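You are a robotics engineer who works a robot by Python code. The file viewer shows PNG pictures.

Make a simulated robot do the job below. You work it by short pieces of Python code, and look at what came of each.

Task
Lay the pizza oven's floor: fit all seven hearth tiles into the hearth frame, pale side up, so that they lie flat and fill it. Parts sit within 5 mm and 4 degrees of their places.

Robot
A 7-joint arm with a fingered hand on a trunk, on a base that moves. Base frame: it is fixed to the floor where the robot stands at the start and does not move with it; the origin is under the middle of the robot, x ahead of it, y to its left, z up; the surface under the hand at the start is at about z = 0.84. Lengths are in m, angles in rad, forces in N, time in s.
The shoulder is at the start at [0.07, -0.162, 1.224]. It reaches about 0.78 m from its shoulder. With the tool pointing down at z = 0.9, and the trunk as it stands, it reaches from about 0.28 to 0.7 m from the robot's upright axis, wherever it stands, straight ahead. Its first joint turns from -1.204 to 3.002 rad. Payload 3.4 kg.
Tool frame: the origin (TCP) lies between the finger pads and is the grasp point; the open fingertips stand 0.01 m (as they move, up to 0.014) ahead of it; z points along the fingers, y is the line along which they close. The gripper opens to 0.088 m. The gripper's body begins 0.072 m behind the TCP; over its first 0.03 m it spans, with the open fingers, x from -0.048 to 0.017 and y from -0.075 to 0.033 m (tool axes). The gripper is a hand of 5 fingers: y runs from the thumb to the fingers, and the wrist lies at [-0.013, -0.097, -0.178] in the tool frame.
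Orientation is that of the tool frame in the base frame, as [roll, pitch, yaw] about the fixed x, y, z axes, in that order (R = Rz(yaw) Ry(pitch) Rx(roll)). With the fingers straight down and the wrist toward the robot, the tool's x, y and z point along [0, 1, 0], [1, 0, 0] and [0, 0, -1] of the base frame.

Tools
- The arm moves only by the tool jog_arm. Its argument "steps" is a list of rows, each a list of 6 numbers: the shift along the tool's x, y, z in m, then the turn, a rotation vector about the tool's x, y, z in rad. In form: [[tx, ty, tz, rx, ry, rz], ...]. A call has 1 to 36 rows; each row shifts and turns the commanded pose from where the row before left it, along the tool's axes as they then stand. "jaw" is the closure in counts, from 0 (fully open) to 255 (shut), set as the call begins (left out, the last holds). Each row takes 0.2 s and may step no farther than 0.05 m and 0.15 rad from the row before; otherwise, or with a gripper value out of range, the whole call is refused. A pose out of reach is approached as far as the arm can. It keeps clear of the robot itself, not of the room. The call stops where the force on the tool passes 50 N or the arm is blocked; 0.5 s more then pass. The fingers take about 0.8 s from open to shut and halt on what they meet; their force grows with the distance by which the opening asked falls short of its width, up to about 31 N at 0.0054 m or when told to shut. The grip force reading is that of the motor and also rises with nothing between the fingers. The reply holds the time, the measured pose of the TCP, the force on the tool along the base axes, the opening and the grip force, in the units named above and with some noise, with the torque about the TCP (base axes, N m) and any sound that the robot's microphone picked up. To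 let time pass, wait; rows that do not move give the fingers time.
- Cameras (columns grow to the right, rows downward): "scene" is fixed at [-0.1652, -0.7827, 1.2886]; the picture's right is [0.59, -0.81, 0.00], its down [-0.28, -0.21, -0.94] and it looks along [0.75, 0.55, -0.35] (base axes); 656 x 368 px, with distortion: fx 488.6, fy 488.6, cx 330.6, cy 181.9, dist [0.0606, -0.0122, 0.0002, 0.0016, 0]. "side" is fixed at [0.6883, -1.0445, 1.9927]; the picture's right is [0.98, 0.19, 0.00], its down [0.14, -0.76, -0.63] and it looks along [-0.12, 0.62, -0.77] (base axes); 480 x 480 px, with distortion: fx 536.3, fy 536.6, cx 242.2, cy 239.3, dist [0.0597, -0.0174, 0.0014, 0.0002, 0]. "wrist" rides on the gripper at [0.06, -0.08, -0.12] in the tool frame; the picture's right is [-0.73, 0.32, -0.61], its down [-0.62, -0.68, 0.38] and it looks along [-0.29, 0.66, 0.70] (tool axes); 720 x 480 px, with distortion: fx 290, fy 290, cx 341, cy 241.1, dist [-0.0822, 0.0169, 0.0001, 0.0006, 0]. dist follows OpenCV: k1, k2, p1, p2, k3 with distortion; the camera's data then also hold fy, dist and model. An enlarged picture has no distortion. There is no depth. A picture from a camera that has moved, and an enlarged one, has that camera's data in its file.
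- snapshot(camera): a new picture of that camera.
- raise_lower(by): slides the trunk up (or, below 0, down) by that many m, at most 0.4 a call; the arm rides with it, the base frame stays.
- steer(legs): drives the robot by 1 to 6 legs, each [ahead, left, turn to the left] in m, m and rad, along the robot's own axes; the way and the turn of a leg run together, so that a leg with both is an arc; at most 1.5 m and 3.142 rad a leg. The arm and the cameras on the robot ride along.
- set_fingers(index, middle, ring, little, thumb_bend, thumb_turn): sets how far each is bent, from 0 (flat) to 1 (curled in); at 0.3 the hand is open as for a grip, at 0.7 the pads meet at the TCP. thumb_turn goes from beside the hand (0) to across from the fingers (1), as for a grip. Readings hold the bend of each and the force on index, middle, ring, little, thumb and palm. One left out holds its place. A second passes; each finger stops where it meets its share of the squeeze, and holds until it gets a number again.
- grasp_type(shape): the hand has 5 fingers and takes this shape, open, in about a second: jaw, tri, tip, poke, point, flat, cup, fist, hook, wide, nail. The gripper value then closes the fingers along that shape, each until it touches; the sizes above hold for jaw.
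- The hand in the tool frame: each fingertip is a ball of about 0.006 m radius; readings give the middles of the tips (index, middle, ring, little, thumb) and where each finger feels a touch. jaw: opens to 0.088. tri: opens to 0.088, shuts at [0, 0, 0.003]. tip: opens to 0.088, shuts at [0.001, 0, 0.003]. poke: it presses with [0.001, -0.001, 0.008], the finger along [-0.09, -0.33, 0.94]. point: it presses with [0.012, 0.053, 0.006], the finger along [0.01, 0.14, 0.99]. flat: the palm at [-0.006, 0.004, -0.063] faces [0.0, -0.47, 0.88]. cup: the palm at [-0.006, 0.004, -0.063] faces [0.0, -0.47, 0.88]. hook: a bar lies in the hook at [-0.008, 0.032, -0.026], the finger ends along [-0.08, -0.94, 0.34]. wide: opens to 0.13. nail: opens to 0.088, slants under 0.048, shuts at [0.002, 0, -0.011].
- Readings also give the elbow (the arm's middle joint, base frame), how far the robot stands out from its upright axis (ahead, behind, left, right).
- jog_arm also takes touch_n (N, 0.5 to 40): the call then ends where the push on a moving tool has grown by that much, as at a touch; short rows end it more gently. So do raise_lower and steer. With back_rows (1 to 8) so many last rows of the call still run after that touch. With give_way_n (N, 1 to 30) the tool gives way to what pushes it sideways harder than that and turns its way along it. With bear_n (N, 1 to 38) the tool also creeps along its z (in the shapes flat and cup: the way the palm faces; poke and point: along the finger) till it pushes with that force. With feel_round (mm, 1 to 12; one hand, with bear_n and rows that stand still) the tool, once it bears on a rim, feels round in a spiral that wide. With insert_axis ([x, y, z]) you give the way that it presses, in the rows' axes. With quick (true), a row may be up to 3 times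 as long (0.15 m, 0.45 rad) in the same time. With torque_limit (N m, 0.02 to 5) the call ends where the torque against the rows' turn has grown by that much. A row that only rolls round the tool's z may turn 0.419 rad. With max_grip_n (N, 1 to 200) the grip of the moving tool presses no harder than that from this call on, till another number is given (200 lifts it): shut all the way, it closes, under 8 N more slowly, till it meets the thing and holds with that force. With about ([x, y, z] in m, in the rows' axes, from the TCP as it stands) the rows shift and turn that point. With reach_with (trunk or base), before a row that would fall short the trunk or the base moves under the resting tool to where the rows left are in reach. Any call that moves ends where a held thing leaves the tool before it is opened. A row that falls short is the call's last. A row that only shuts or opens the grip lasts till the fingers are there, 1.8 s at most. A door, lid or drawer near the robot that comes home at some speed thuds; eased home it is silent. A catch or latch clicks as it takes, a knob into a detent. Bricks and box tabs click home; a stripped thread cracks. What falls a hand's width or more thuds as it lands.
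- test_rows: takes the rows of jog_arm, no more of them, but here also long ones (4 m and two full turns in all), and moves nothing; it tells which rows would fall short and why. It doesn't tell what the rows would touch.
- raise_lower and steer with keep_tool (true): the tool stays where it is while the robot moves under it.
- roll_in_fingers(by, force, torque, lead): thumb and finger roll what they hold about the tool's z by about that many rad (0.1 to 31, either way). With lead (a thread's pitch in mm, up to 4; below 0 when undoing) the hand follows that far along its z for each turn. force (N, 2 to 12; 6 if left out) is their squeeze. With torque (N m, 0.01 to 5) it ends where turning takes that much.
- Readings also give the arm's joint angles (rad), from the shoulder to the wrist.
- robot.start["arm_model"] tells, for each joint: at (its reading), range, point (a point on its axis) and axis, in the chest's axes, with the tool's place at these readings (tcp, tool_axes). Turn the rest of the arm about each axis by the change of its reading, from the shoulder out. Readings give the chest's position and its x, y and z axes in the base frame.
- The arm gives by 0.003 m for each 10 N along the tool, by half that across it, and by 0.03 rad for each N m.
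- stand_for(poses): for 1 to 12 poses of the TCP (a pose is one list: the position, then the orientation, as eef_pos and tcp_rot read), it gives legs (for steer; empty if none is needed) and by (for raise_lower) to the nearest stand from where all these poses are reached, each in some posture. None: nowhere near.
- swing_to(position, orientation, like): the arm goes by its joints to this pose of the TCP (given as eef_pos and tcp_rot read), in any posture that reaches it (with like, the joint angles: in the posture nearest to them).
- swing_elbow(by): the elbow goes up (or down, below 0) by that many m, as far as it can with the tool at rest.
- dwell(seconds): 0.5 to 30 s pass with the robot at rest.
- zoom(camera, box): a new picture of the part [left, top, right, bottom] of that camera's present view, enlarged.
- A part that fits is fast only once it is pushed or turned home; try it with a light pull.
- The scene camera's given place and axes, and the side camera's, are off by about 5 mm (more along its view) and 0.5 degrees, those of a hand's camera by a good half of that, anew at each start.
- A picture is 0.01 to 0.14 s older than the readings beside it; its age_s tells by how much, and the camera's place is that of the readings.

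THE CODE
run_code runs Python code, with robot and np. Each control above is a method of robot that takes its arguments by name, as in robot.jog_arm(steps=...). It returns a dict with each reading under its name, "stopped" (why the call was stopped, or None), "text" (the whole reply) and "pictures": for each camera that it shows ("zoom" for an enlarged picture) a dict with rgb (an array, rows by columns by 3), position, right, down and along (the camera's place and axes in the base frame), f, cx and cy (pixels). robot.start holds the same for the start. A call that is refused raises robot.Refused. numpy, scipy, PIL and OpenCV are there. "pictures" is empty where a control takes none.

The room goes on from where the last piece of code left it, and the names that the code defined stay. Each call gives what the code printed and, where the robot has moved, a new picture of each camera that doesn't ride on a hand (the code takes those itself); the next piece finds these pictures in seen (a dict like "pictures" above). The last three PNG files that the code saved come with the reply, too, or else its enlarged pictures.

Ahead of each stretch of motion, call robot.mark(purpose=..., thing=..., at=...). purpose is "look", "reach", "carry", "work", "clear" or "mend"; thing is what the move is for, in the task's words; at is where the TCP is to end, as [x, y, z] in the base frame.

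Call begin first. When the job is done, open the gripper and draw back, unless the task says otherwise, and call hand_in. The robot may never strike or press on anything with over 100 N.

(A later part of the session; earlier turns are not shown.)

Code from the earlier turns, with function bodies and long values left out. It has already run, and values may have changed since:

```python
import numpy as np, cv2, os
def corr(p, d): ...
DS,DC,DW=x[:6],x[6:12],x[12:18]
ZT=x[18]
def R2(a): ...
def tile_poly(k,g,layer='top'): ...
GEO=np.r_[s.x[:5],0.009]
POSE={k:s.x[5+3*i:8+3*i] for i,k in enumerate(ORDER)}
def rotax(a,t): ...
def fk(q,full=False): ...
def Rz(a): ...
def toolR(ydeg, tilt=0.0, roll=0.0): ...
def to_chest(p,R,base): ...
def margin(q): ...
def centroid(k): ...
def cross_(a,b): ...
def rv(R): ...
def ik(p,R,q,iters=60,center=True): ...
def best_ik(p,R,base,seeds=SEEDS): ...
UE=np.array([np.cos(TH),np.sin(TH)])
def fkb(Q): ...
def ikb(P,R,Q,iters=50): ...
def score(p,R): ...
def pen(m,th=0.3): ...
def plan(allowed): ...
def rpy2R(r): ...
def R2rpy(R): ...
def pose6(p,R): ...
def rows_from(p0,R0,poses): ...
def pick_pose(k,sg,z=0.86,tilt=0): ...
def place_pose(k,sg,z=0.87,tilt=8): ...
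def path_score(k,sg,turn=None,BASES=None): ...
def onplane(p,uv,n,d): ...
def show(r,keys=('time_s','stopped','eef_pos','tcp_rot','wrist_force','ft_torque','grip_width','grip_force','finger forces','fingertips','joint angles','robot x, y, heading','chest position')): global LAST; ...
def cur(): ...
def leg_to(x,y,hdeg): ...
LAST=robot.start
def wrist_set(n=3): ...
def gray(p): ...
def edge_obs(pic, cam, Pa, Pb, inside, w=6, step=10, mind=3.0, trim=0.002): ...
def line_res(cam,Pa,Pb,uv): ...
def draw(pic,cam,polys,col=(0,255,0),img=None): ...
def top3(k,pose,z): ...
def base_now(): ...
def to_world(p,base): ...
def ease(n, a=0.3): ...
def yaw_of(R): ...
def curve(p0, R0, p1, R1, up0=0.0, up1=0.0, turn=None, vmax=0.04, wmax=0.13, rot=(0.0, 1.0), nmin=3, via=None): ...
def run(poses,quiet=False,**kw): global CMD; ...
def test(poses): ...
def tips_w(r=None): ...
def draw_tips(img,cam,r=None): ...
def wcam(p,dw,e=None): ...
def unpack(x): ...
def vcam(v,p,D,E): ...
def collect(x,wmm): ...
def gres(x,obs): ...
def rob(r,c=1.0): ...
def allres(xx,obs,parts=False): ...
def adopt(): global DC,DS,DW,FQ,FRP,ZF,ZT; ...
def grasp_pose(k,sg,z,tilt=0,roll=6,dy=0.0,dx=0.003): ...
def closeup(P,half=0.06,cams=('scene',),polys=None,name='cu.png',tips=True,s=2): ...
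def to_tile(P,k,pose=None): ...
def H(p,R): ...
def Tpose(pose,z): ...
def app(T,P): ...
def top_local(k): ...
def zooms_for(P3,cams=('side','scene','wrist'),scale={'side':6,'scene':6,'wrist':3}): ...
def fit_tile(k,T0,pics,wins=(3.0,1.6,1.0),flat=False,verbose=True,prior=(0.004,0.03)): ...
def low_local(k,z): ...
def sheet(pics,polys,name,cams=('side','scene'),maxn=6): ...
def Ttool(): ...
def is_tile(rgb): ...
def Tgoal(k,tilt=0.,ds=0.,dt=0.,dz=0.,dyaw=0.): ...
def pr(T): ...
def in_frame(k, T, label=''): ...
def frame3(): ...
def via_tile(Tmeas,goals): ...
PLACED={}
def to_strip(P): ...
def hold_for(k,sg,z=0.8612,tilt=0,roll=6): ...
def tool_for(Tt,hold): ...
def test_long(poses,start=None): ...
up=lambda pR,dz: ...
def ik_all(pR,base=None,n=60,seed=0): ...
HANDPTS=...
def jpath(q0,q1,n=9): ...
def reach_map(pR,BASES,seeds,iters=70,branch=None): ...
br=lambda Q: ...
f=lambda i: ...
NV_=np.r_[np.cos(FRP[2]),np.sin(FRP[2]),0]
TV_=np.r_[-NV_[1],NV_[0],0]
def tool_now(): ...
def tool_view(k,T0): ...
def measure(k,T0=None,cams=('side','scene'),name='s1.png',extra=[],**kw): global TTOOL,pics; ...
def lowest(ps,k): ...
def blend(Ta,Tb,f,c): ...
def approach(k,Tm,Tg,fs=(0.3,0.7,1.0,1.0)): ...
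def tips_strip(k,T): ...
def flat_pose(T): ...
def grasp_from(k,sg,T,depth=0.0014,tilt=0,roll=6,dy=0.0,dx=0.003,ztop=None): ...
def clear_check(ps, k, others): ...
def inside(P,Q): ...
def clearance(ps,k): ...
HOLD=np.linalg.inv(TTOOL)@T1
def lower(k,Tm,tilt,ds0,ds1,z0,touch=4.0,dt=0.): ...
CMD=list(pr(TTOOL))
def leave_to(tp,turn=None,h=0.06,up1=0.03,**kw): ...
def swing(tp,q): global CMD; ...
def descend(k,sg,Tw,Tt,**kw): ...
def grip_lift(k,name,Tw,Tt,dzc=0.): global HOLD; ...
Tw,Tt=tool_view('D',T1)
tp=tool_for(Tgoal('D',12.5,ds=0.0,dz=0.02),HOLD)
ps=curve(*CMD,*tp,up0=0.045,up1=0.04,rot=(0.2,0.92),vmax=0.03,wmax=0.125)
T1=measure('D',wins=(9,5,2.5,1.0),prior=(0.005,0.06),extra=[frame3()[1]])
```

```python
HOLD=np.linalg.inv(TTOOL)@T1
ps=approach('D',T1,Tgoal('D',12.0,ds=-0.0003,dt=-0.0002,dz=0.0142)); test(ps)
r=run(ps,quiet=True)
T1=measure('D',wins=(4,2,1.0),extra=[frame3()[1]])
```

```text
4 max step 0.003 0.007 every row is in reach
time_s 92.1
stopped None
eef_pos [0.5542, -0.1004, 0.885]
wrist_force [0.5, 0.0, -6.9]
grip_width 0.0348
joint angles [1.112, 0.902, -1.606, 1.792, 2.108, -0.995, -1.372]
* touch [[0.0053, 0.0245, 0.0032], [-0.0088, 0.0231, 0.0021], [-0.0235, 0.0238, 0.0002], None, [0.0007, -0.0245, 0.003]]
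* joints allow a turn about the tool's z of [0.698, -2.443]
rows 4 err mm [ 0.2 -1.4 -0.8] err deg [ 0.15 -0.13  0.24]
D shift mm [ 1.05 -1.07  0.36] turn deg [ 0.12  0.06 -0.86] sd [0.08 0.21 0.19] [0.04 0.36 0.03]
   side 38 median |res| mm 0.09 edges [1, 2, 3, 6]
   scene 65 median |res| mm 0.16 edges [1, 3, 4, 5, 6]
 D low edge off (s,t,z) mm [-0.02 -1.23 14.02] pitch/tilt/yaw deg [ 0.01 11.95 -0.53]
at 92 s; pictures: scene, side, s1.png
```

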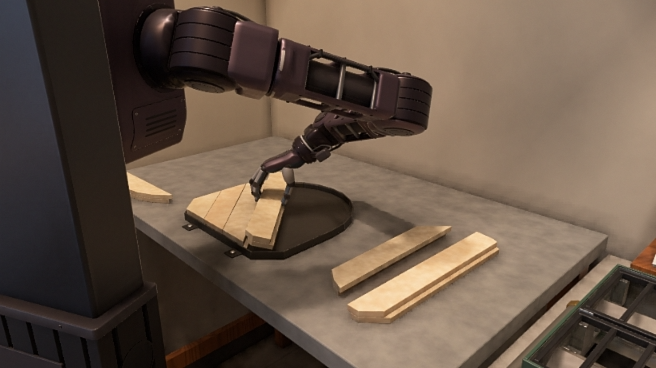

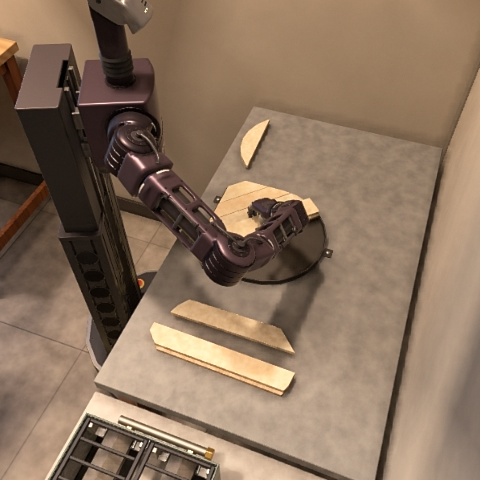

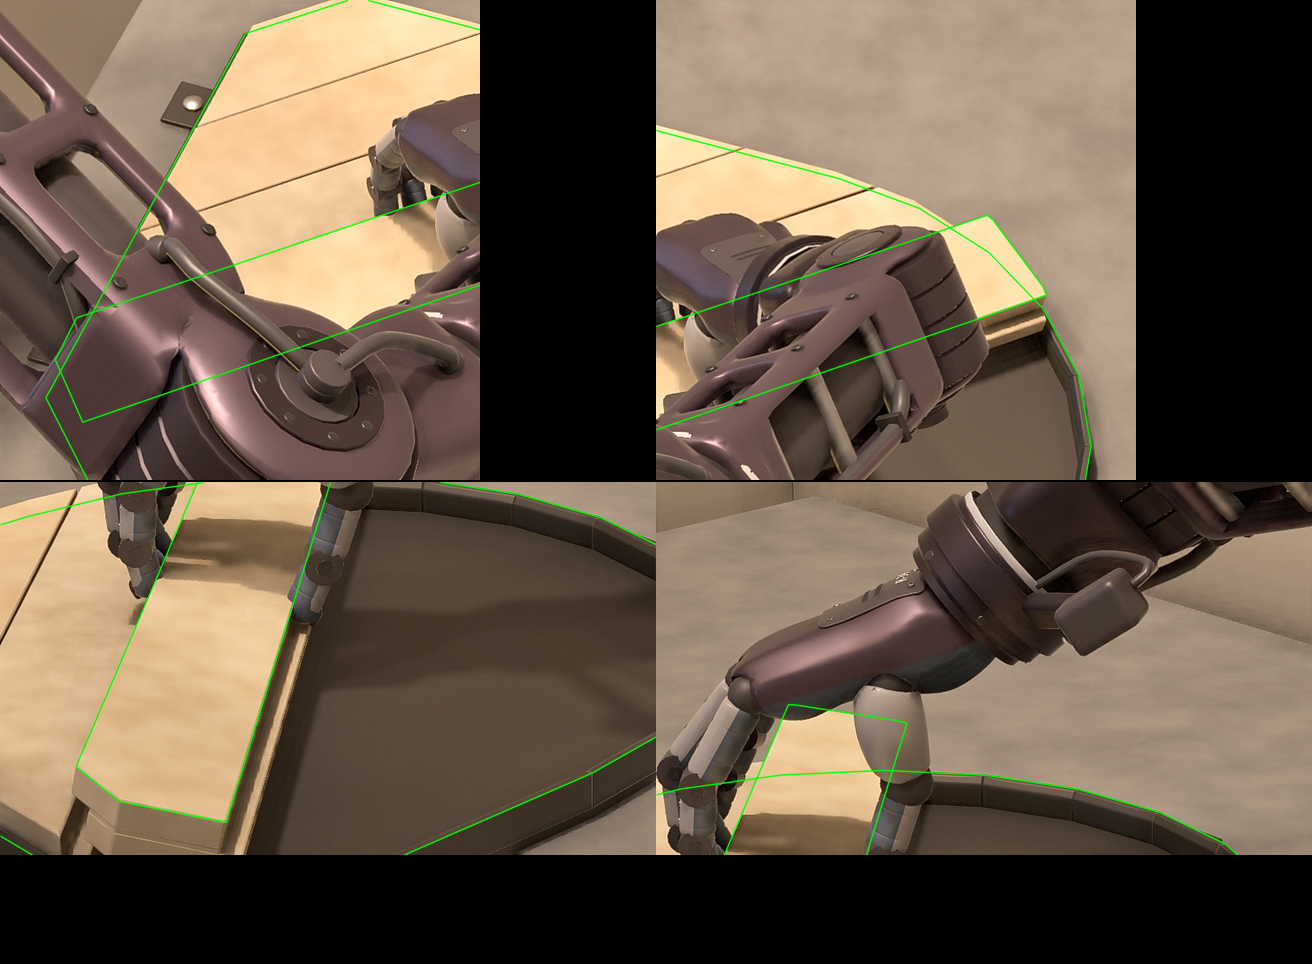

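```python
HOLD=np.linalg.inv(TTOOL)@T1
def lower(k,Tm,tilt,ds0,ds1,z0,touch=4.0,dt=0.,dyaw=0.):
    zs=[z0-0.0008]+[z for z in (0.012,0.010,0.008,0.0055,0.0035,0.002,0.001,0.0,-0.0008,-0.0016) if z<z0-0.0015]
    goals=[Tgoal(k,tilt,ds=ds1+(ds0-ds1)*np.clip(z/0.01,0,1),dz=z,dt=dt,dyaw=dyaw) for z in zs]
    return run(via_tile(Tm,goals),touch_n=touch)
r=lower('D',T1,12.0,0.0002,-0.001,0.014,dt=-0.0002,dyaw=-0.1)
T2=measure('D',extra=[frame3()[1]],wins=(5,2.5,1.0))
```

```text
time_s 94.5
stopped None
eef_pos [0.5547, -0.098, 0.8718]
tcp_rot [2.932, -0.093, -2.498]
wrist_force [-0.1, -1.0, -5.5]
ft_torque [-0.08, -0.02, -0.01]
grip_width 0.0345
grip_force 30.9
finger forces [16.6, 9.1, 3.4, 0.1, 29.8, 0.1]
fingertips [[0.0048, 0.0273, 0.0034], [-0.0086, 0.027, 0.0034], [-0.0234, 0.0279, 0.0005], [-0.0354, 0.0319, -0.0091], [0.0003, -0.0284, 0.003]]
joint angles [1.082, 0.881, -1.606, 1.758, 2.1, -0.986, -1.398]
robot x, y, heading [0.1887, -0.1062, 0.264]
chest position [0.1924, -0.1058, 1.2247]
* touch [[0.0047, 0.0237, 0.0036], [-0.0088, 0.0235, 0.0034], [-0.0225, 0.0241, -0.0002], None, [-0.0007, -0.0243, 0.003]]
* joints allow a turn about the tool's z of [0.698, -2.443]
rows 11 err mm [ 0.6 -0.2  1.6] err deg [ 0.1  -0.25 -0.19]
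D shift mm [ 0.62  1.78 -1.69] turn deg [-0.12 -0.46 -0.13] sd [0.13 0.3  0.38] [0.07 0.34 0.04]
   side 37 median |res| mm 0.08 edges [1, 2, 3, 6]
   scene 63 median |res| mm 0.05 edges [3, 4, 5, 6]
 D low edge off (s,t,z) mm [-1.61  0.15 -0.23] pitch/tilt/yaw deg [-0.06 11.53 -0.52]
at 95 s; pictures: scene, side, s1.png
```

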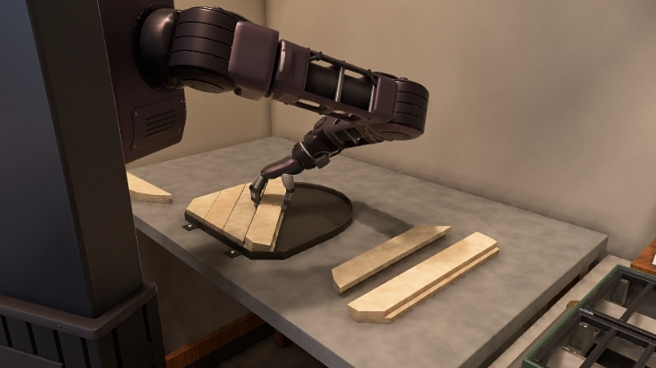

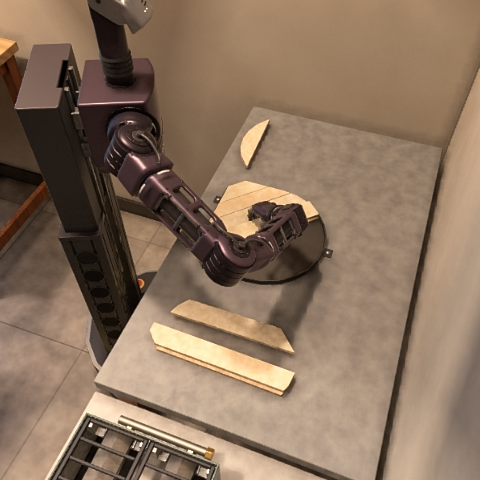

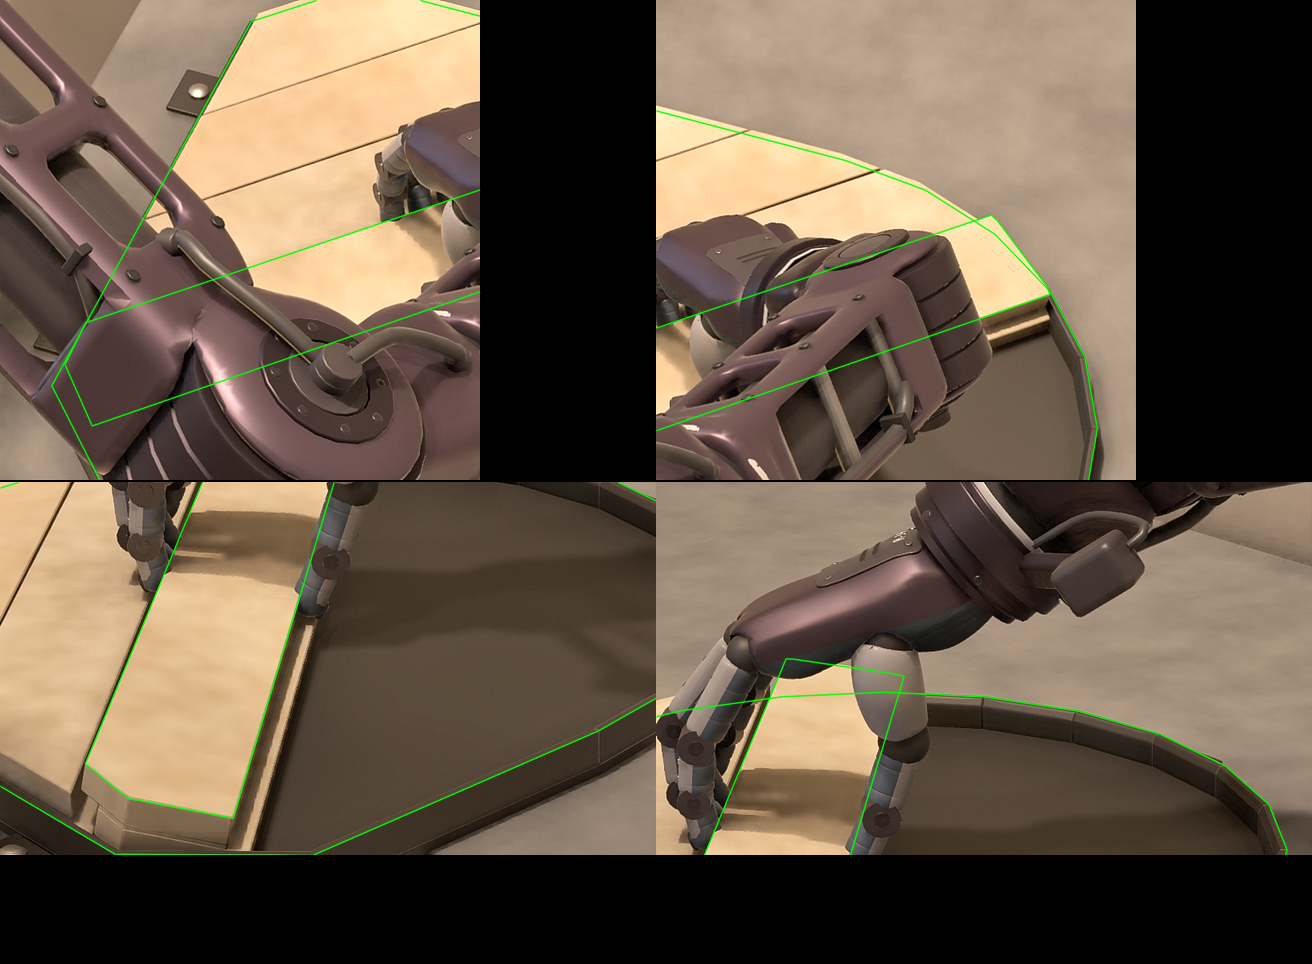

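```python
def release(k,name,jaw=72):
    robot.mark(purpose='clear',thing=name,at=[float(v) for v in cur()[0]+[0,0,0.05]])
    r=run([tuple(CMD)]*3,jaw=jaw)
    PLACED[k]=measure(k,Tgoal(k),extra=[frame3()[1]],wins=(4,2,1.0))
    return tips_strip(k,PLACED[k])
release('D','fourth hearth tile')
```

```text
time_s 95.9
stopped None
eef_pos [0.5526, -0.0985, 0.8711]
tcp_rot [2.932, -0.093, -2.498]
wrist_force [-0.1, -0.1, 0.8]
ft_torque [-0.01, 0.03, 0.0]
grip_width 0.0634
grip_force 0.0
finger forces [0.1, 0.0, 0.0, 0.0, 0.0, 0.1]
fingertips [[0.0043, 0.038, 0.0042], [-0.0089, 0.0385, 0.0033], [-0.0237, 0.0374, 0.0011], [-0.0361, 0.0383, -0.0103], [-0.0003, -0.0391, 0.0022]]
joint angles [1.079, 0.88, -1.604, 1.754, 2.1, -0.986, -1.401]
robot x, y, heading [0.1887, -0.1062, 0.264]
chest position [0.1922, -0.1058, 1.2246]
* mean force [-0.38, 0.03, -0.86]
* joints allow a turn about the tool's z of [0.698, -2.443]
rows 3 err mm [-1.5 -0.7  0.9] err deg [ 0.1  -0.25 -0.19]
D shift mm [1.78 0.42 0.36] turn deg [ 0.03 -0.21 -1.09] sd [0.09 0.2  0.16] [0.03 0.21 0.03]
   side 40 median |res| mm 0.05 edges [1, 2, 3, 6]
   scene 78 median |res| mm 0.02 edges [1, 3, 4, 5, 6]
 D low edge off (s,t,z) mm [ 1.35 -0.19  0.47] pitch/tilt/yaw deg [ 0.03 -0.21 -1.09]
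[[ 13.3  14.3  13.6  12.7  12.8]
 [-10.5   2.7  17.7  31.1  -3.2]
 [  9.2   9.    9.5  19.7  -5.6]]
at 96 s; pictures: scene, side, s1.png
```

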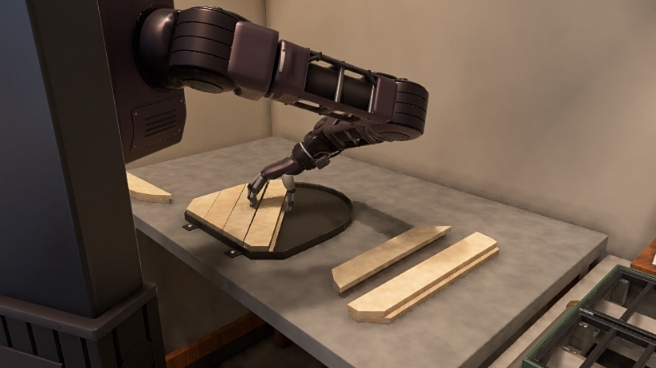

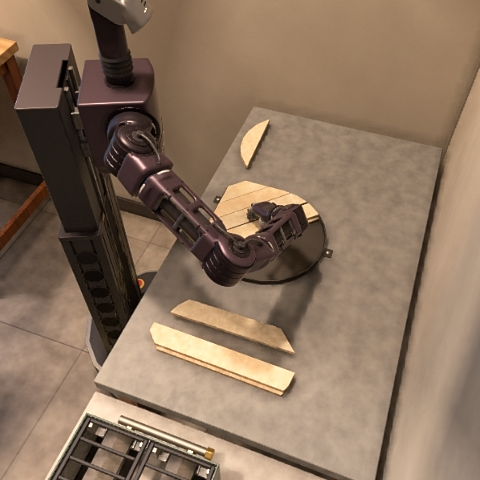

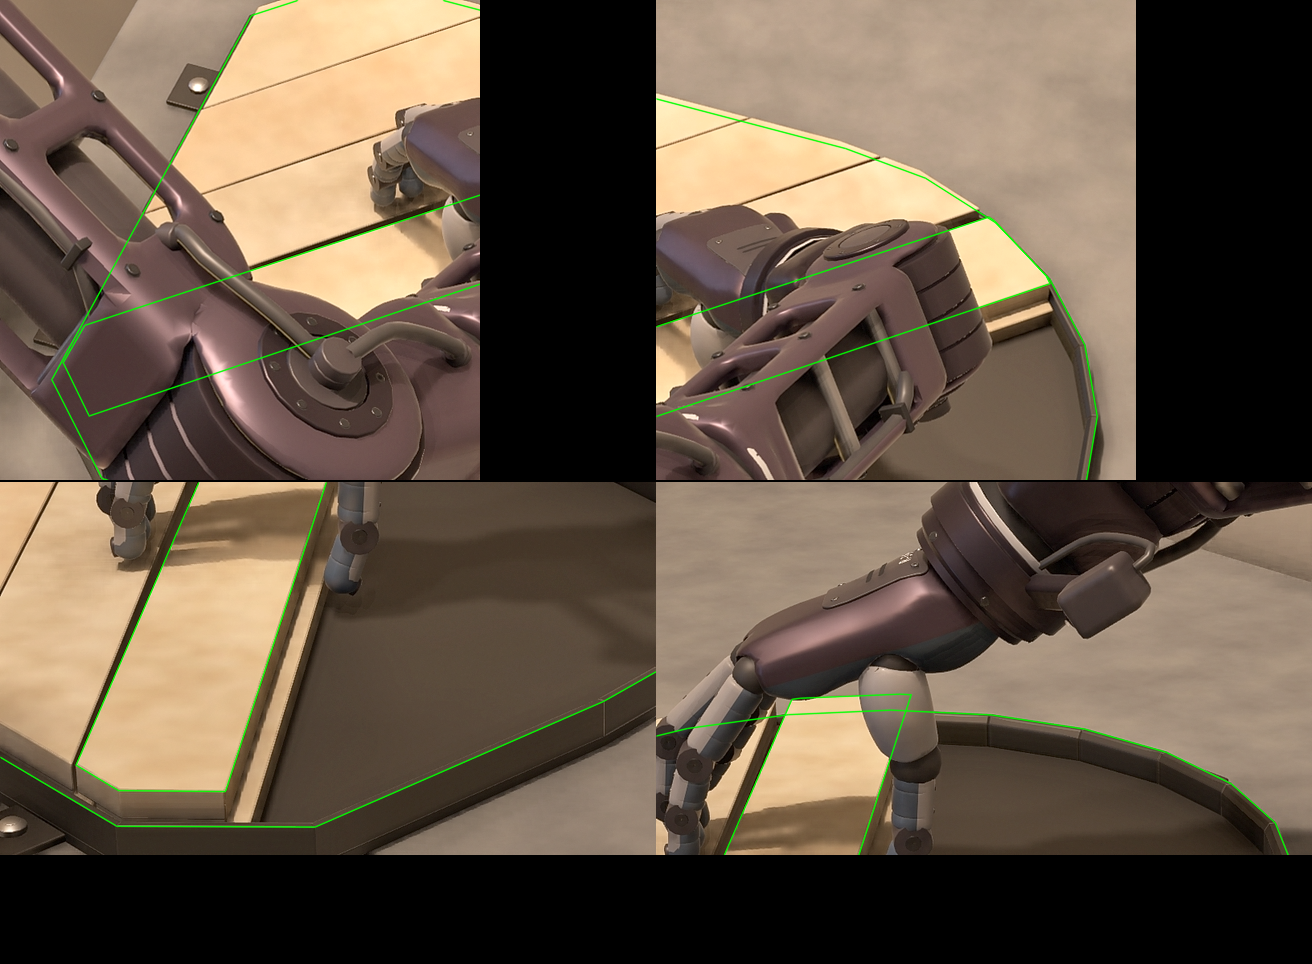

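```python
def slide(k,name,total,dz=0.0016,touch=7.0,dt=0.):
    p0,R0=CMD
    robot.mark(purpose='work',thing=name+': slide it home',at=[float(v) for v in p0-NV_*total])
    ds=[0.0015,0.0045,0.0075]+list(np.linspace(0.0095,total,int(np.ceil((total-0.0095)/0.0016))+1))
    ps=[(p0-NV_*d+TV_*dt*min(1,d/0.0045)+[0,0,dz*min(1,d/0.002)],R0) for d in ds]
    r=run(ps,touch_n=touch)
    PLACED[k]=measure(k,Tgoal(k,ds=-0.0015),extra=[frame3()[1]],wins=(4,2,1.0))
slide('D','fourth hearth tile',0.018,dt=0.003)
```

```text
time_s 98.9
stopped stopped in row 10: the force on the tool changed by as much as was asked; the commanded pose now lies on the row's line, as far along as the tool got
eef_pos [0.5499, -0.0842, 0.8721]
tcp_rot [2.94, -0.092, -2.502]
wrist_force [3.2, -5.5, 0.1]
ft_torque [-0.11, -0.06, 0.01]
grip_width 0.065
grip_force 0.0
finger forces [0.0, 0.1, 0.1, 0.0, 7.4, 0.0]
fingertips [[0.0043, 0.038, 0.0042], [-0.0089, 0.0385, 0.0033], [-0.0237, 0.0374, 0.0011], [-0.0361, 0.0383, -0.0103], [-0.0003, -0.0404, 0.0013]]
joint angles [1.11, 0.852, -1.642, 1.778, 2.084, -0.944, -1.351]
robot x, y, heading [0.1887, -0.1062, 0.264]
chest position [0.1915, -0.1066, 1.2247]
* touch [None, None, None, None, [-0.0017, -0.0382, 0.004]]
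* joints allow a turn about the tool's z of [0.698, -2.443]
* stopped in row 10 the force on the tool changed by as much as was asked; the commanded pose now lies on the row's line, as far along as the tool got
rows 10 err mm [ 3.7 -2.8  0.3] err deg [-0.24 -0.57 -0.37]
D shift mm [1.19 0.62 0.36] turn deg [ 0.04 -0.18 -0.76] sd [0.09 0.19 0.14] [0.03 0.19 0.03]
   side 39 median |res| mm 0.02 edges [1, 2, 3, 6]
   scene 78 median |res| mm 0.03 edges [1, 2, 3, 4, 5, 6]
 D low edge off (s,t,z) mm [-0.6   0.2   0.44] pitch/tilt/yaw deg [ 0.04 -0.17 -0.76]
at 99 s; pictures: scene, side, s1.png
```

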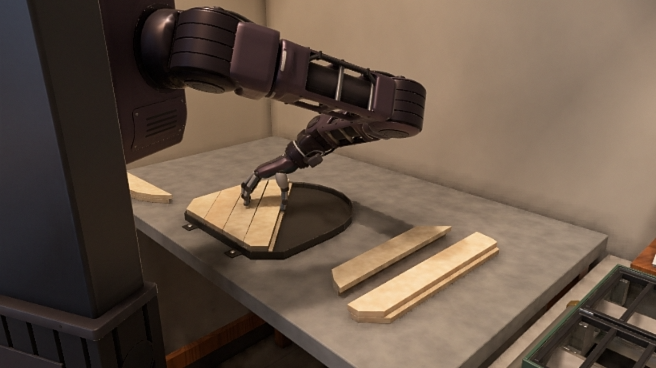

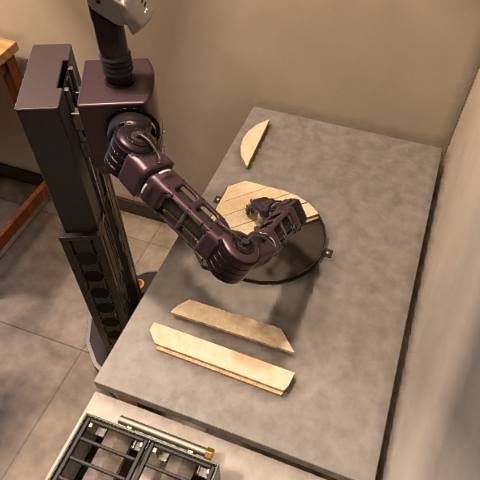

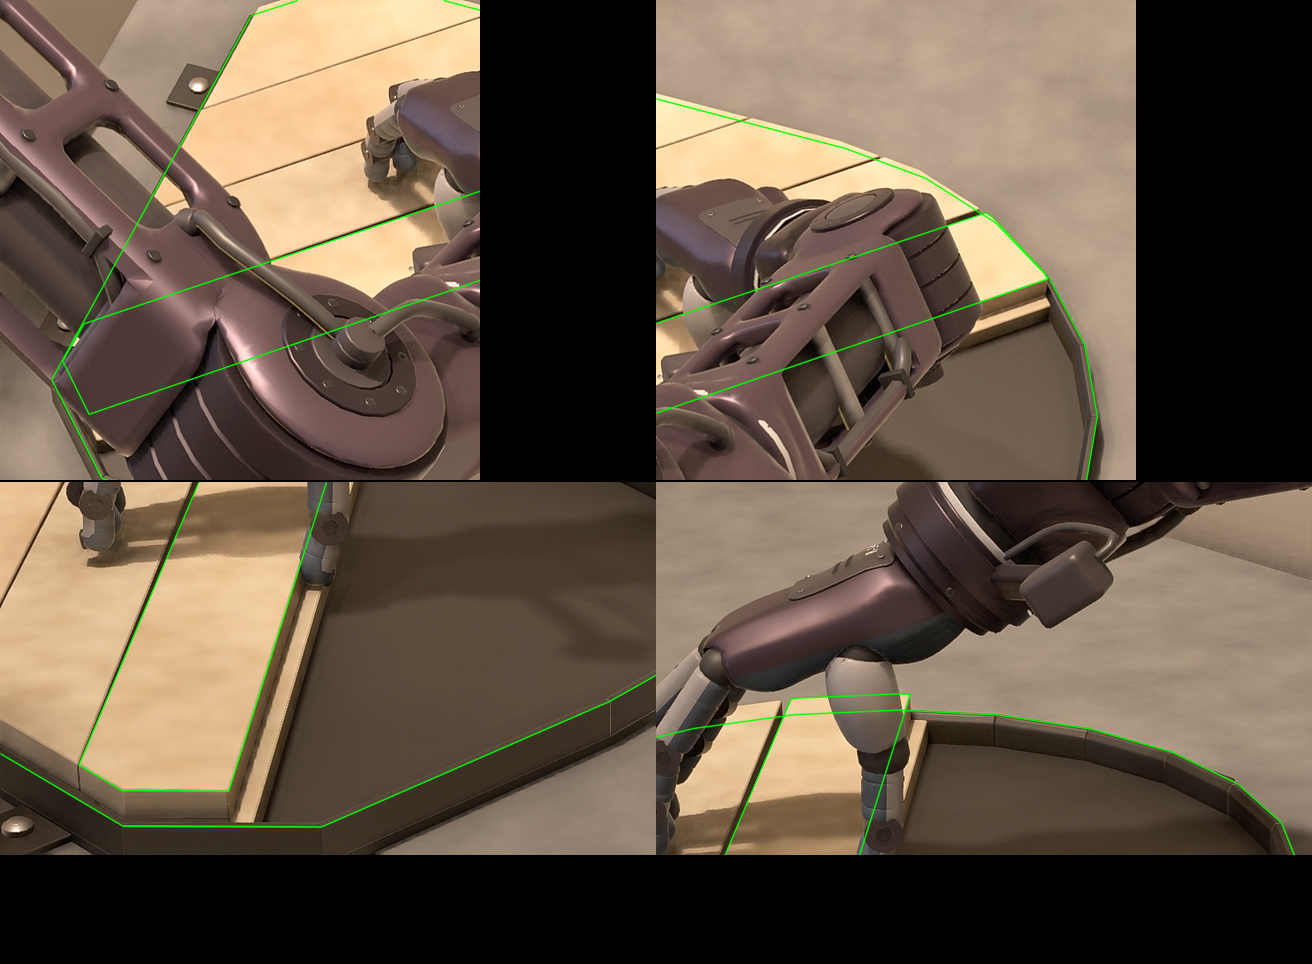

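```python
CMD=list(pr(TTOOL)); p0,R0=CMD
ps=[(p0-NV_*d,R0) for d in (0.0015,0.003,0.0042,0.0054,0.0064)]
r=run(ps,touch_n=7.0)
PLACED['D']=measure('D',Tgoal('D',ds=-0.0015,dyaw=-0.3),extra=[frame3()[1]],wins=(3,1.5,1.0))
```

```text
time_s 100.8
stopped stopped in row 5: the force on the tool changed by as much as was asked; the commanded pose now lies on the row's line, as far along as the tool got
eef_pos [0.5504, -0.0847, 0.8718]
tcp_rot [2.944, -0.093, -2.495]
wrist_force [7.1, -9.8, -1.2]
ft_torque [-0.09, -0.05, 0.04]
grip_width 0.0633
grip_force 0.1
finger forces [0.1, 0.0, 0.0, 0.0, 12.7, 0.0]
fingertips [[0.0043, 0.038, 0.0042], [-0.0089, 0.0385, 0.0033], [-0.0237, 0.0374, 0.0011], [-0.0361, 0.0383, -0.0103], [0.0, -0.0395, 0.0017]]
joint angles [1.112, 0.848, -1.641, 1.782, 2.073, -0.948, -1.342]
robot x, y, heading [0.1887, -0.1062, 0.264]
chest position [0.1945, -0.1074, 1.224]
* touch [None, None, None, None, [-0.0002, -0.0347, 0.003]]
* joints allow a turn about the tool's z of [0.698, -2.443]
* stopped in row 5 the force on the tool changed by as much as was asked; the commanded pose now lies on the row's line, as far along as the tool got
rows 5 err mm [ 7.  -5.6 -1.8] err deg [-0.32 -0.07  0.31]
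D shift mm [0.96 0.46 0.35] turn deg [ 0.04 -0.19 -0.44] sd [0.09 0.19 0.14] [0.03 0.19 0.03]
   side 38 median |res| mm 0.03 edges [1, 2, 3, 6]
   scene 75 median |res| mm 0.03 edges [1, 2, 3, 4, 5, 6]
 D low edge off (s,t,z) mm [-0.68  0.22  0.44] pitch/tilt/yaw deg [ 0.04 -0.19 -0.74]
at 101 s; pictures: scene, side, s1.png
```

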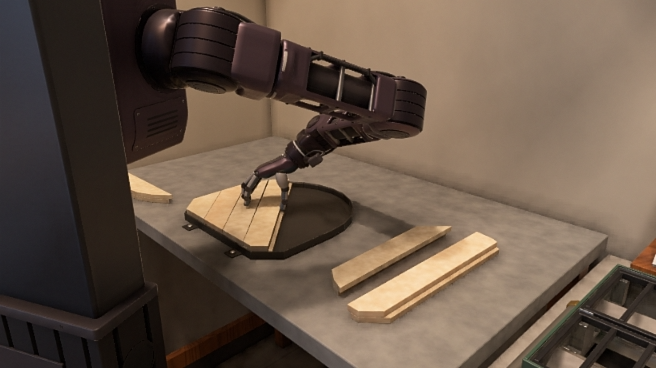

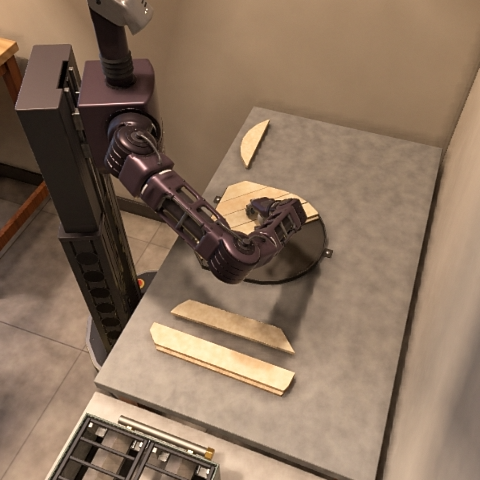

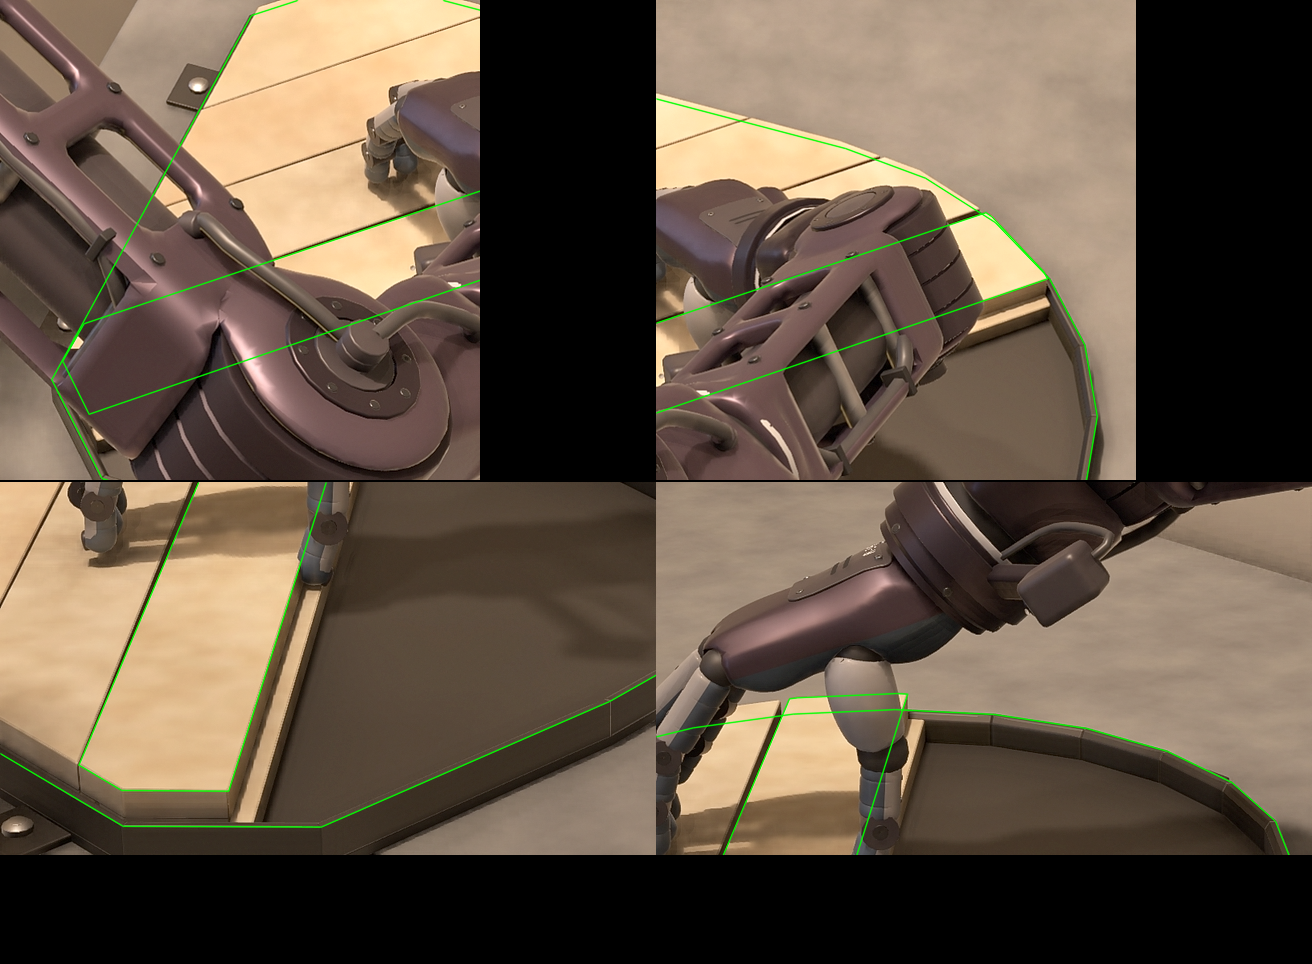

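```python
CMD=list(pr(TTOOL)); p0,R0=CMD
robot.mark(purpose='mend',thing='fourth hearth tile: close the gap at its far end',at=[float(v) for v in p0+TV_*0.125])
ps=[(p0+NV_*ds+TV_*dt+[0,0,dz],R0) for ds,dt,dz in ((0.005,0.0,0.001),(0.009,0.010,0.003),(0.010,0.035,0.004),(0.010,0.065,0.004),(0.010,0.095,0.004),(0.009,0.117,0.002),(0.007,0.125,0.0005),(0.006,0.125,0.0))]
test(ps)
r=run(ps,quiet=True)
PLACED['D']=measure('D',PLACED['D'],extra=[frame3()[1]],wins=(3,1.5,1.0))
tips_strip('D',PLACED['D'])
```

```text
8 max step 0.03 0.0 every row is in reach
time_s 102.9
stopped None
eef_pos [0.653, -0.0159, 0.8721]
wrist_force [-0.3, -3.7, 1.7]
grip_width 0.0646
joint angles [1.159, 0.482, -1.548, 1.127, 2.217, -1.21, -1.538]
* touch [None, None, None, None, [-0.0024, -0.035, 0.005]]
* joints allow a turn about the tool's z of [0.873, -0.349]
rows 8 err mm [-1.1  2.9  0. ] err deg [ 0.34  0.76 -0.32]
D shift mm [-2.25 -0.08 -1.02] turn deg [-0.26 -0.27  0.76] sd [0.25 0.14 0.66] [0.2  0.22 0.07]
   side 50 median |res| mm 0.05 edges [3, 4, 5, 6]
   scene 92 median |res| mm 0.03 edges [3, 4, 5, 6]
 D low edge off (s,t,z) mm [-2.48  0.51 -0.31] pitch/tilt/yaw deg [-0.23 -0.46  0.02]
[[ 19.9  20.6  19.5  18.4   4.2]
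 [117.2 130.4 145.3 158.8 123.8]
 [ 13.8  13.6  14.1  24.2  -2. ]]
at 103 s; pictures: scene, side, s1.png
```

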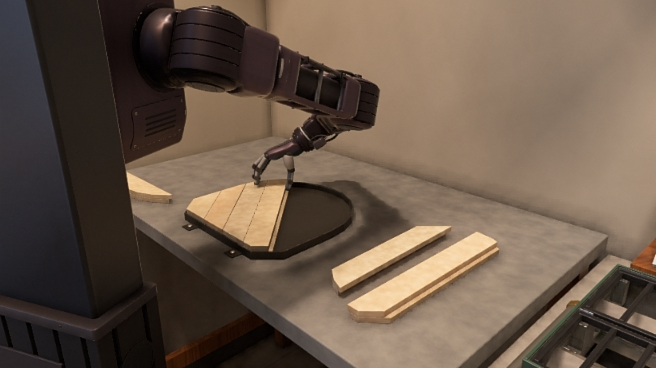

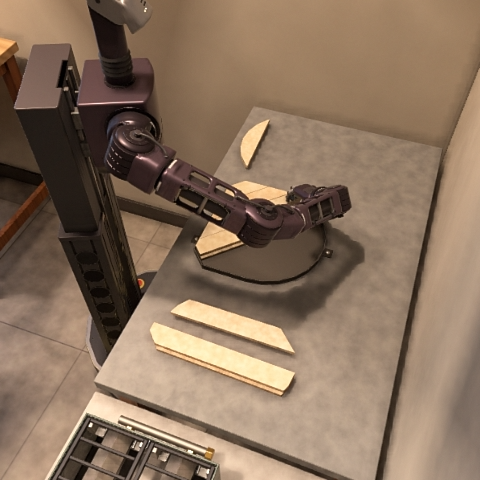

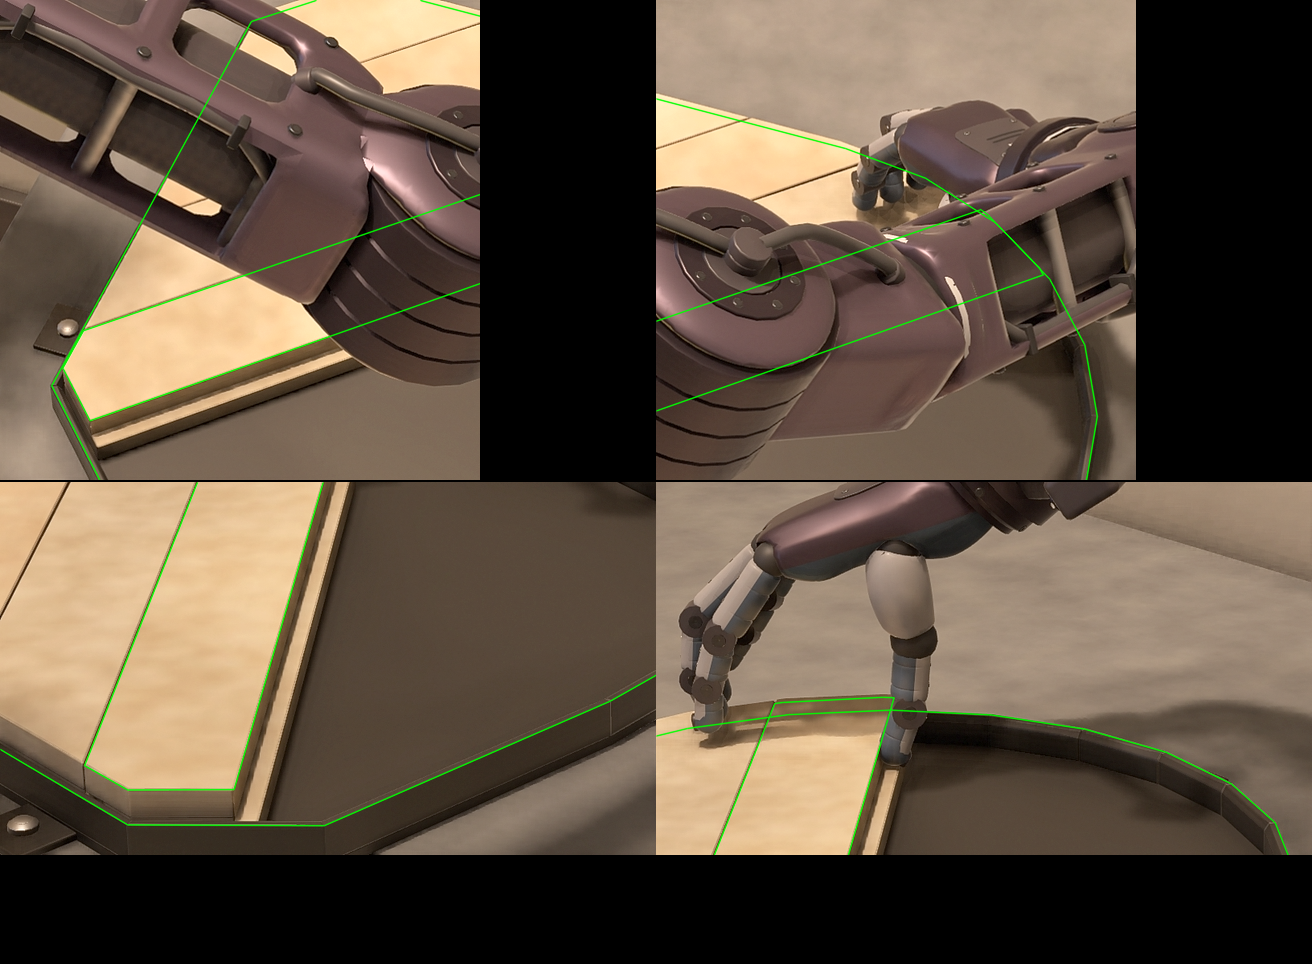

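```python
CMD=list(pr(TTOOL))
gF=grasp_from('F',-1,Tpose(POSE['F'],ZT),dx=0.002); pF=tool_for(Tgoal('F',12),np.linalg.inv(H(*gF))@Tpose(POSE['F'],ZT))
ps=leave_to(up(gF,0.045)); test(ps)
print(np.array([(p+HANDPTS@R.T)[:,2].min() for p,R in ps]).round(3))
test_long(ps[::2]+[gF]+curve(*gF,*up(pF,0.02),up0=0.04,up1=0.04,rot=(0.15,0.9))[::2]+[pF])
ik_all(gF); ik_all(pF)
```

```text
17 max step 0.039 0.075 every row is in reach
[0.86  0.872 0.884 0.894 0.902 0.908 0.912 0.915 0.918 0.92  0.92  0.92  0.919 0.916 0.911 0.902 0.896]
every row is in reach
    [-0.21  1.74 -0.89  1.46 -0.15  0.89  0.88] 0.52 elbow [ 0.41 -0.53  1.25]
    [ 0.29  1.7  -1.28  1.46 -0.32  0.92  1.  ] 0.5 elbow [ 0.39 -0.54  1.24]
    [ 1.23  1.72 -2.05  1.46  2.58 -0.98 -1.98] 0.28 elbow [ 0.36 -0.55  1.22]
    [-0.92  1.97 -0.59  1.46 -2.69 -0.94 -2.69] 0.17 elbow [ 0.47 -0.5   1.27]
    [ 2.69  1.36  2.4   1.46 -0.02  0.89  0.79] 0.16 elbow [ 0.42 -0.53  1.26]
    [-0.94  1.17  0.59  1.46 -1.08  1.27  1.46] 0.14 elbow [ 0.31 -0.54  1.15]
    [ 1.31  0.9  -1.92  1.62 -0.75  0.98  1.46] 0.43 elbow [ 0.56 -0.41  1.16]
    [ 1.21  0.92 -1.77  1.62  2.3  -1.04 -1.62] 0.38 elbow [ 0.55 -0.41  1.15]
at 103 s; pictures: scene, side
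```

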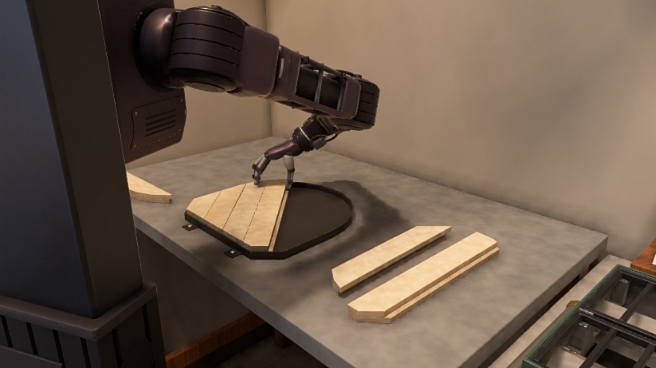

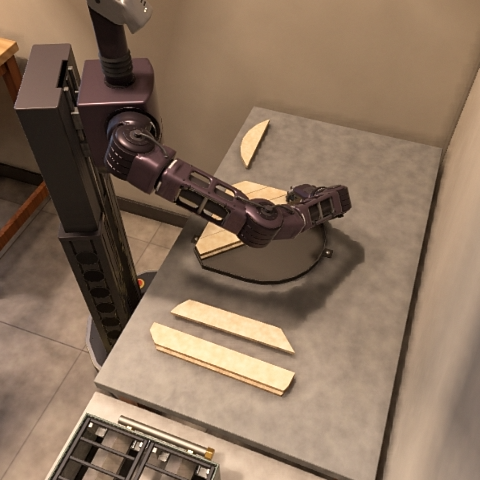

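```python
robot.mark(purpose='reach',thing='fifth hearth tile',at=[float(v) for v in gF[0]])
r=run(ps,quiet=True)
Tw,Tt=tool_view('F',Tpose(POSE['F'],ZT))
for k in 'BD': PLACED[k]=measure(k,PLACED[k],extra=[frame3()[1]],wins=(2,1.0))
```

```text
time_s 107.3
stopped None
eef_pos [0.5345, -0.4895, 0.9039]
wrist_force [-0.7, -0.2, -0.4]
grip_width 0.065
joint angles [1.009, 1.812, -1.703, 1.567, 2.508, -1.052, -1.843]
* joints allow a turn about the tool's z of [1.92, -0.524]
rows 17 err mm [ 3.5 -0.  -1.9] err deg [-0.06  0.15  0.3 ]
F shift mm [ 0.79 -1.23  0.21] turn deg [-0.01 -0.01  0.01] sd [0.2  0.55 0.34] [0.15 0.17 0.1 ]
   wrist 332 median |res| mm 0.04 edges [0, 1, 2, 3, 4, 5]
tool [ 0.5321 -0.4884  0.9047] tips in tile frame (s from faces, t, z from top) mm
[[15.3 15.9 14.9 15.9 10.8]
 [-4.9  8.3 23.3 36.8 -0.4]
 [38.5 38.  38.6 48.6 39.1]]
B shift mm [-0.35 -0.09  0.12] turn deg [-0.02 -1.13  0.1 ] sd [0.07 0.17 0.1 ] [0.03 0.11 0.03]
   side 151 median |res| mm 0.07 edges [0, 1, 2, 3, 4]
   scene 154 median |res| mm 0.05 edges [0, 1, 2, 3, 4]
 B low edge off (s,t,z) mm [-1.4   0.15  1.16] pitch/tilt/yaw deg [ 0.03 -1.38 -0.09]
D shift mm [ 0.31 -0.04  0.81] turn deg [ 0.23 -0.16 -0.08] sd [0.07 0.11 0.1 ] [0.03 0.13 0.03]
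   side 167 median |res| mm 0.04 edges [1, 2, 3, 4, 5, 6]
   scene 109 median |res| mm 0.06 edges [1, 2, 3, 4, 5, 6]
 D low edge off (s,t,z) mm [-2.15  0.51  0.49] pitch/tilt/yaw deg [ 0.01 -0.63 -0.06]
at 107 s; pictures: scene, side, s1.png
```

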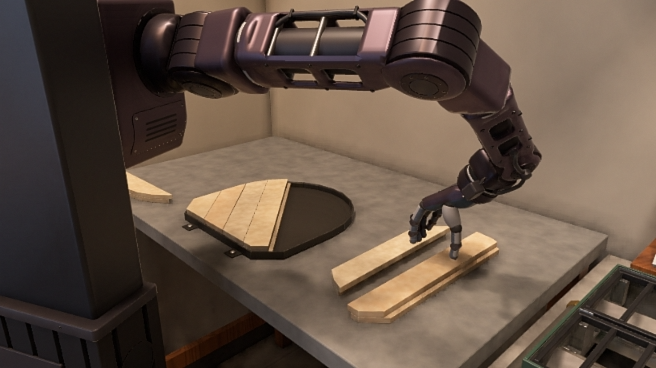

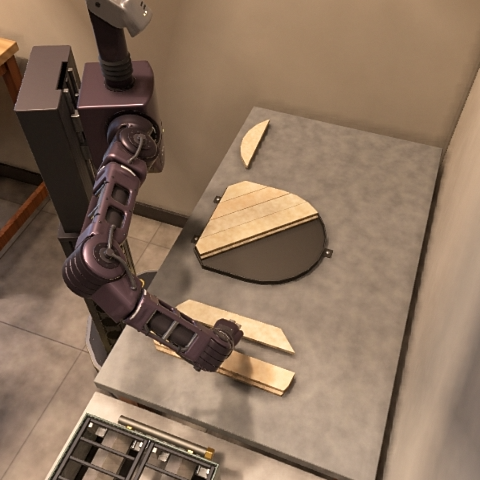

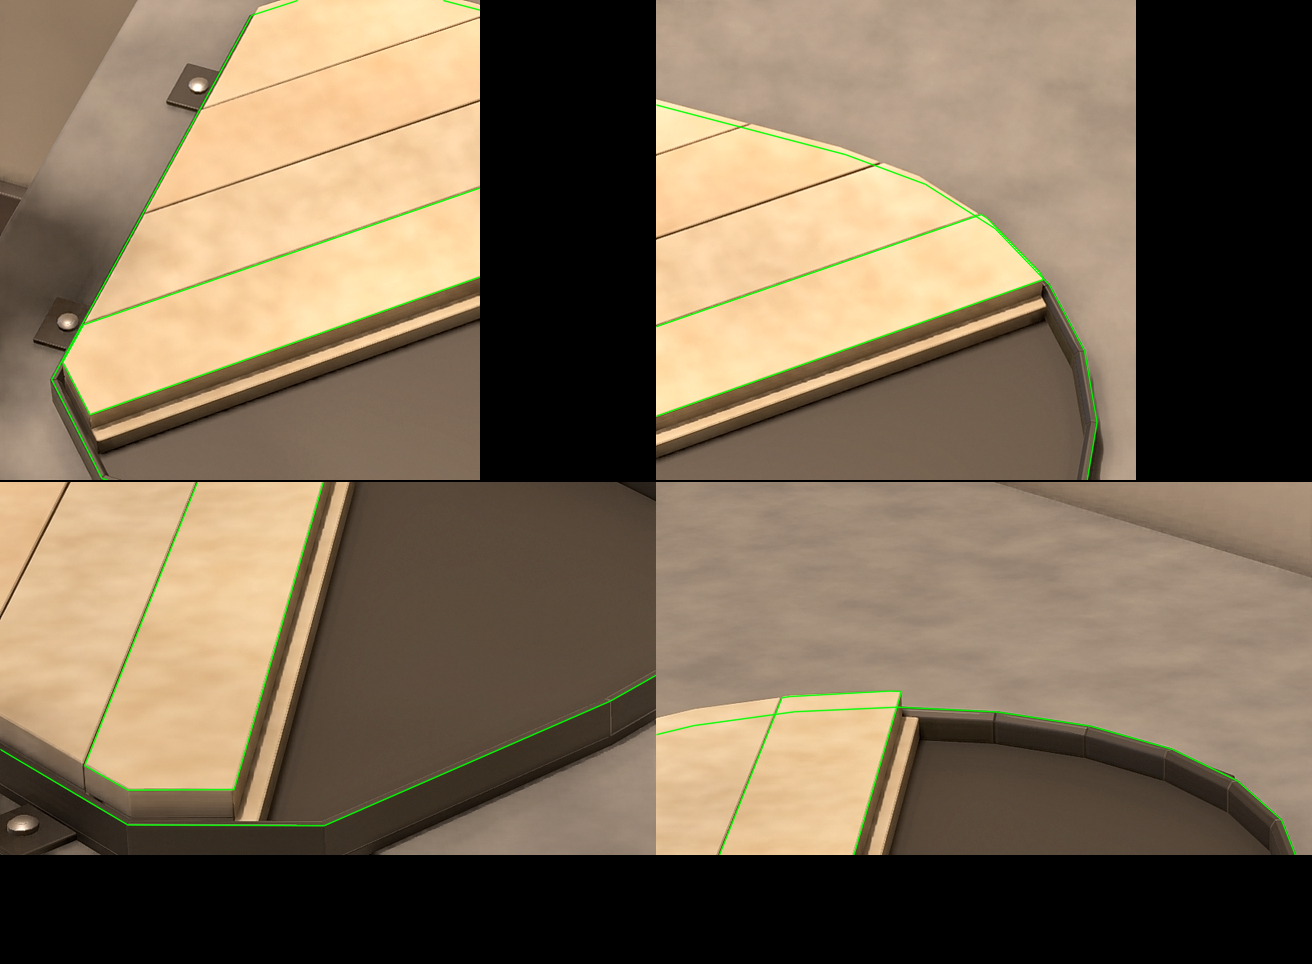

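```python
Tw,Tt,w=descend('F',-1,Tw,Tt,dx=0.002,depth=0.0016)
cu=closeup(Tt[:3,3],0.05,('scene',),[top3('F',POSE['F'],ZT)],tips=False)
```

```text
time_s 108.4
stopped None
eef_pos [0.5315, -0.4923, 0.8599]
wrist_force [-0.7, 0.1, 0.1]
grip_width 0.065
joint angles [0.99, 1.716, -1.827, 1.471, 2.613, -0.977, -1.984]
* joints allow a turn about the tool's z of [1.571, -0.698]
rows 4 err mm [ 2.9 -1.3 -2.1] err deg [0.08 0.23 0.27]
F shift mm [ 0.51  1.43 -1.43] turn deg [-0.04 -0.   -0.06] sd [0.23 0.66 0.29] [0.14 0.17 0.11]
   wrist 376 median |res| mm 0.03 edges [0, 1, 2, 3, 4, 5]
tool [ 0.5319 -0.4916  0.8596] tips in tile frame (s from faces, t, z from top) mm
[[12.6 13.2 12.2 13.2 13.5]
 [-5.9  7.3 22.2 35.8 -1.4]
 [-5.1 -5.6 -5.   5.  -4.6]]
wanted [-0.0009  0.0009 -0.0002]
at 108 s; pictures: scene, side, cu_scene.png
```

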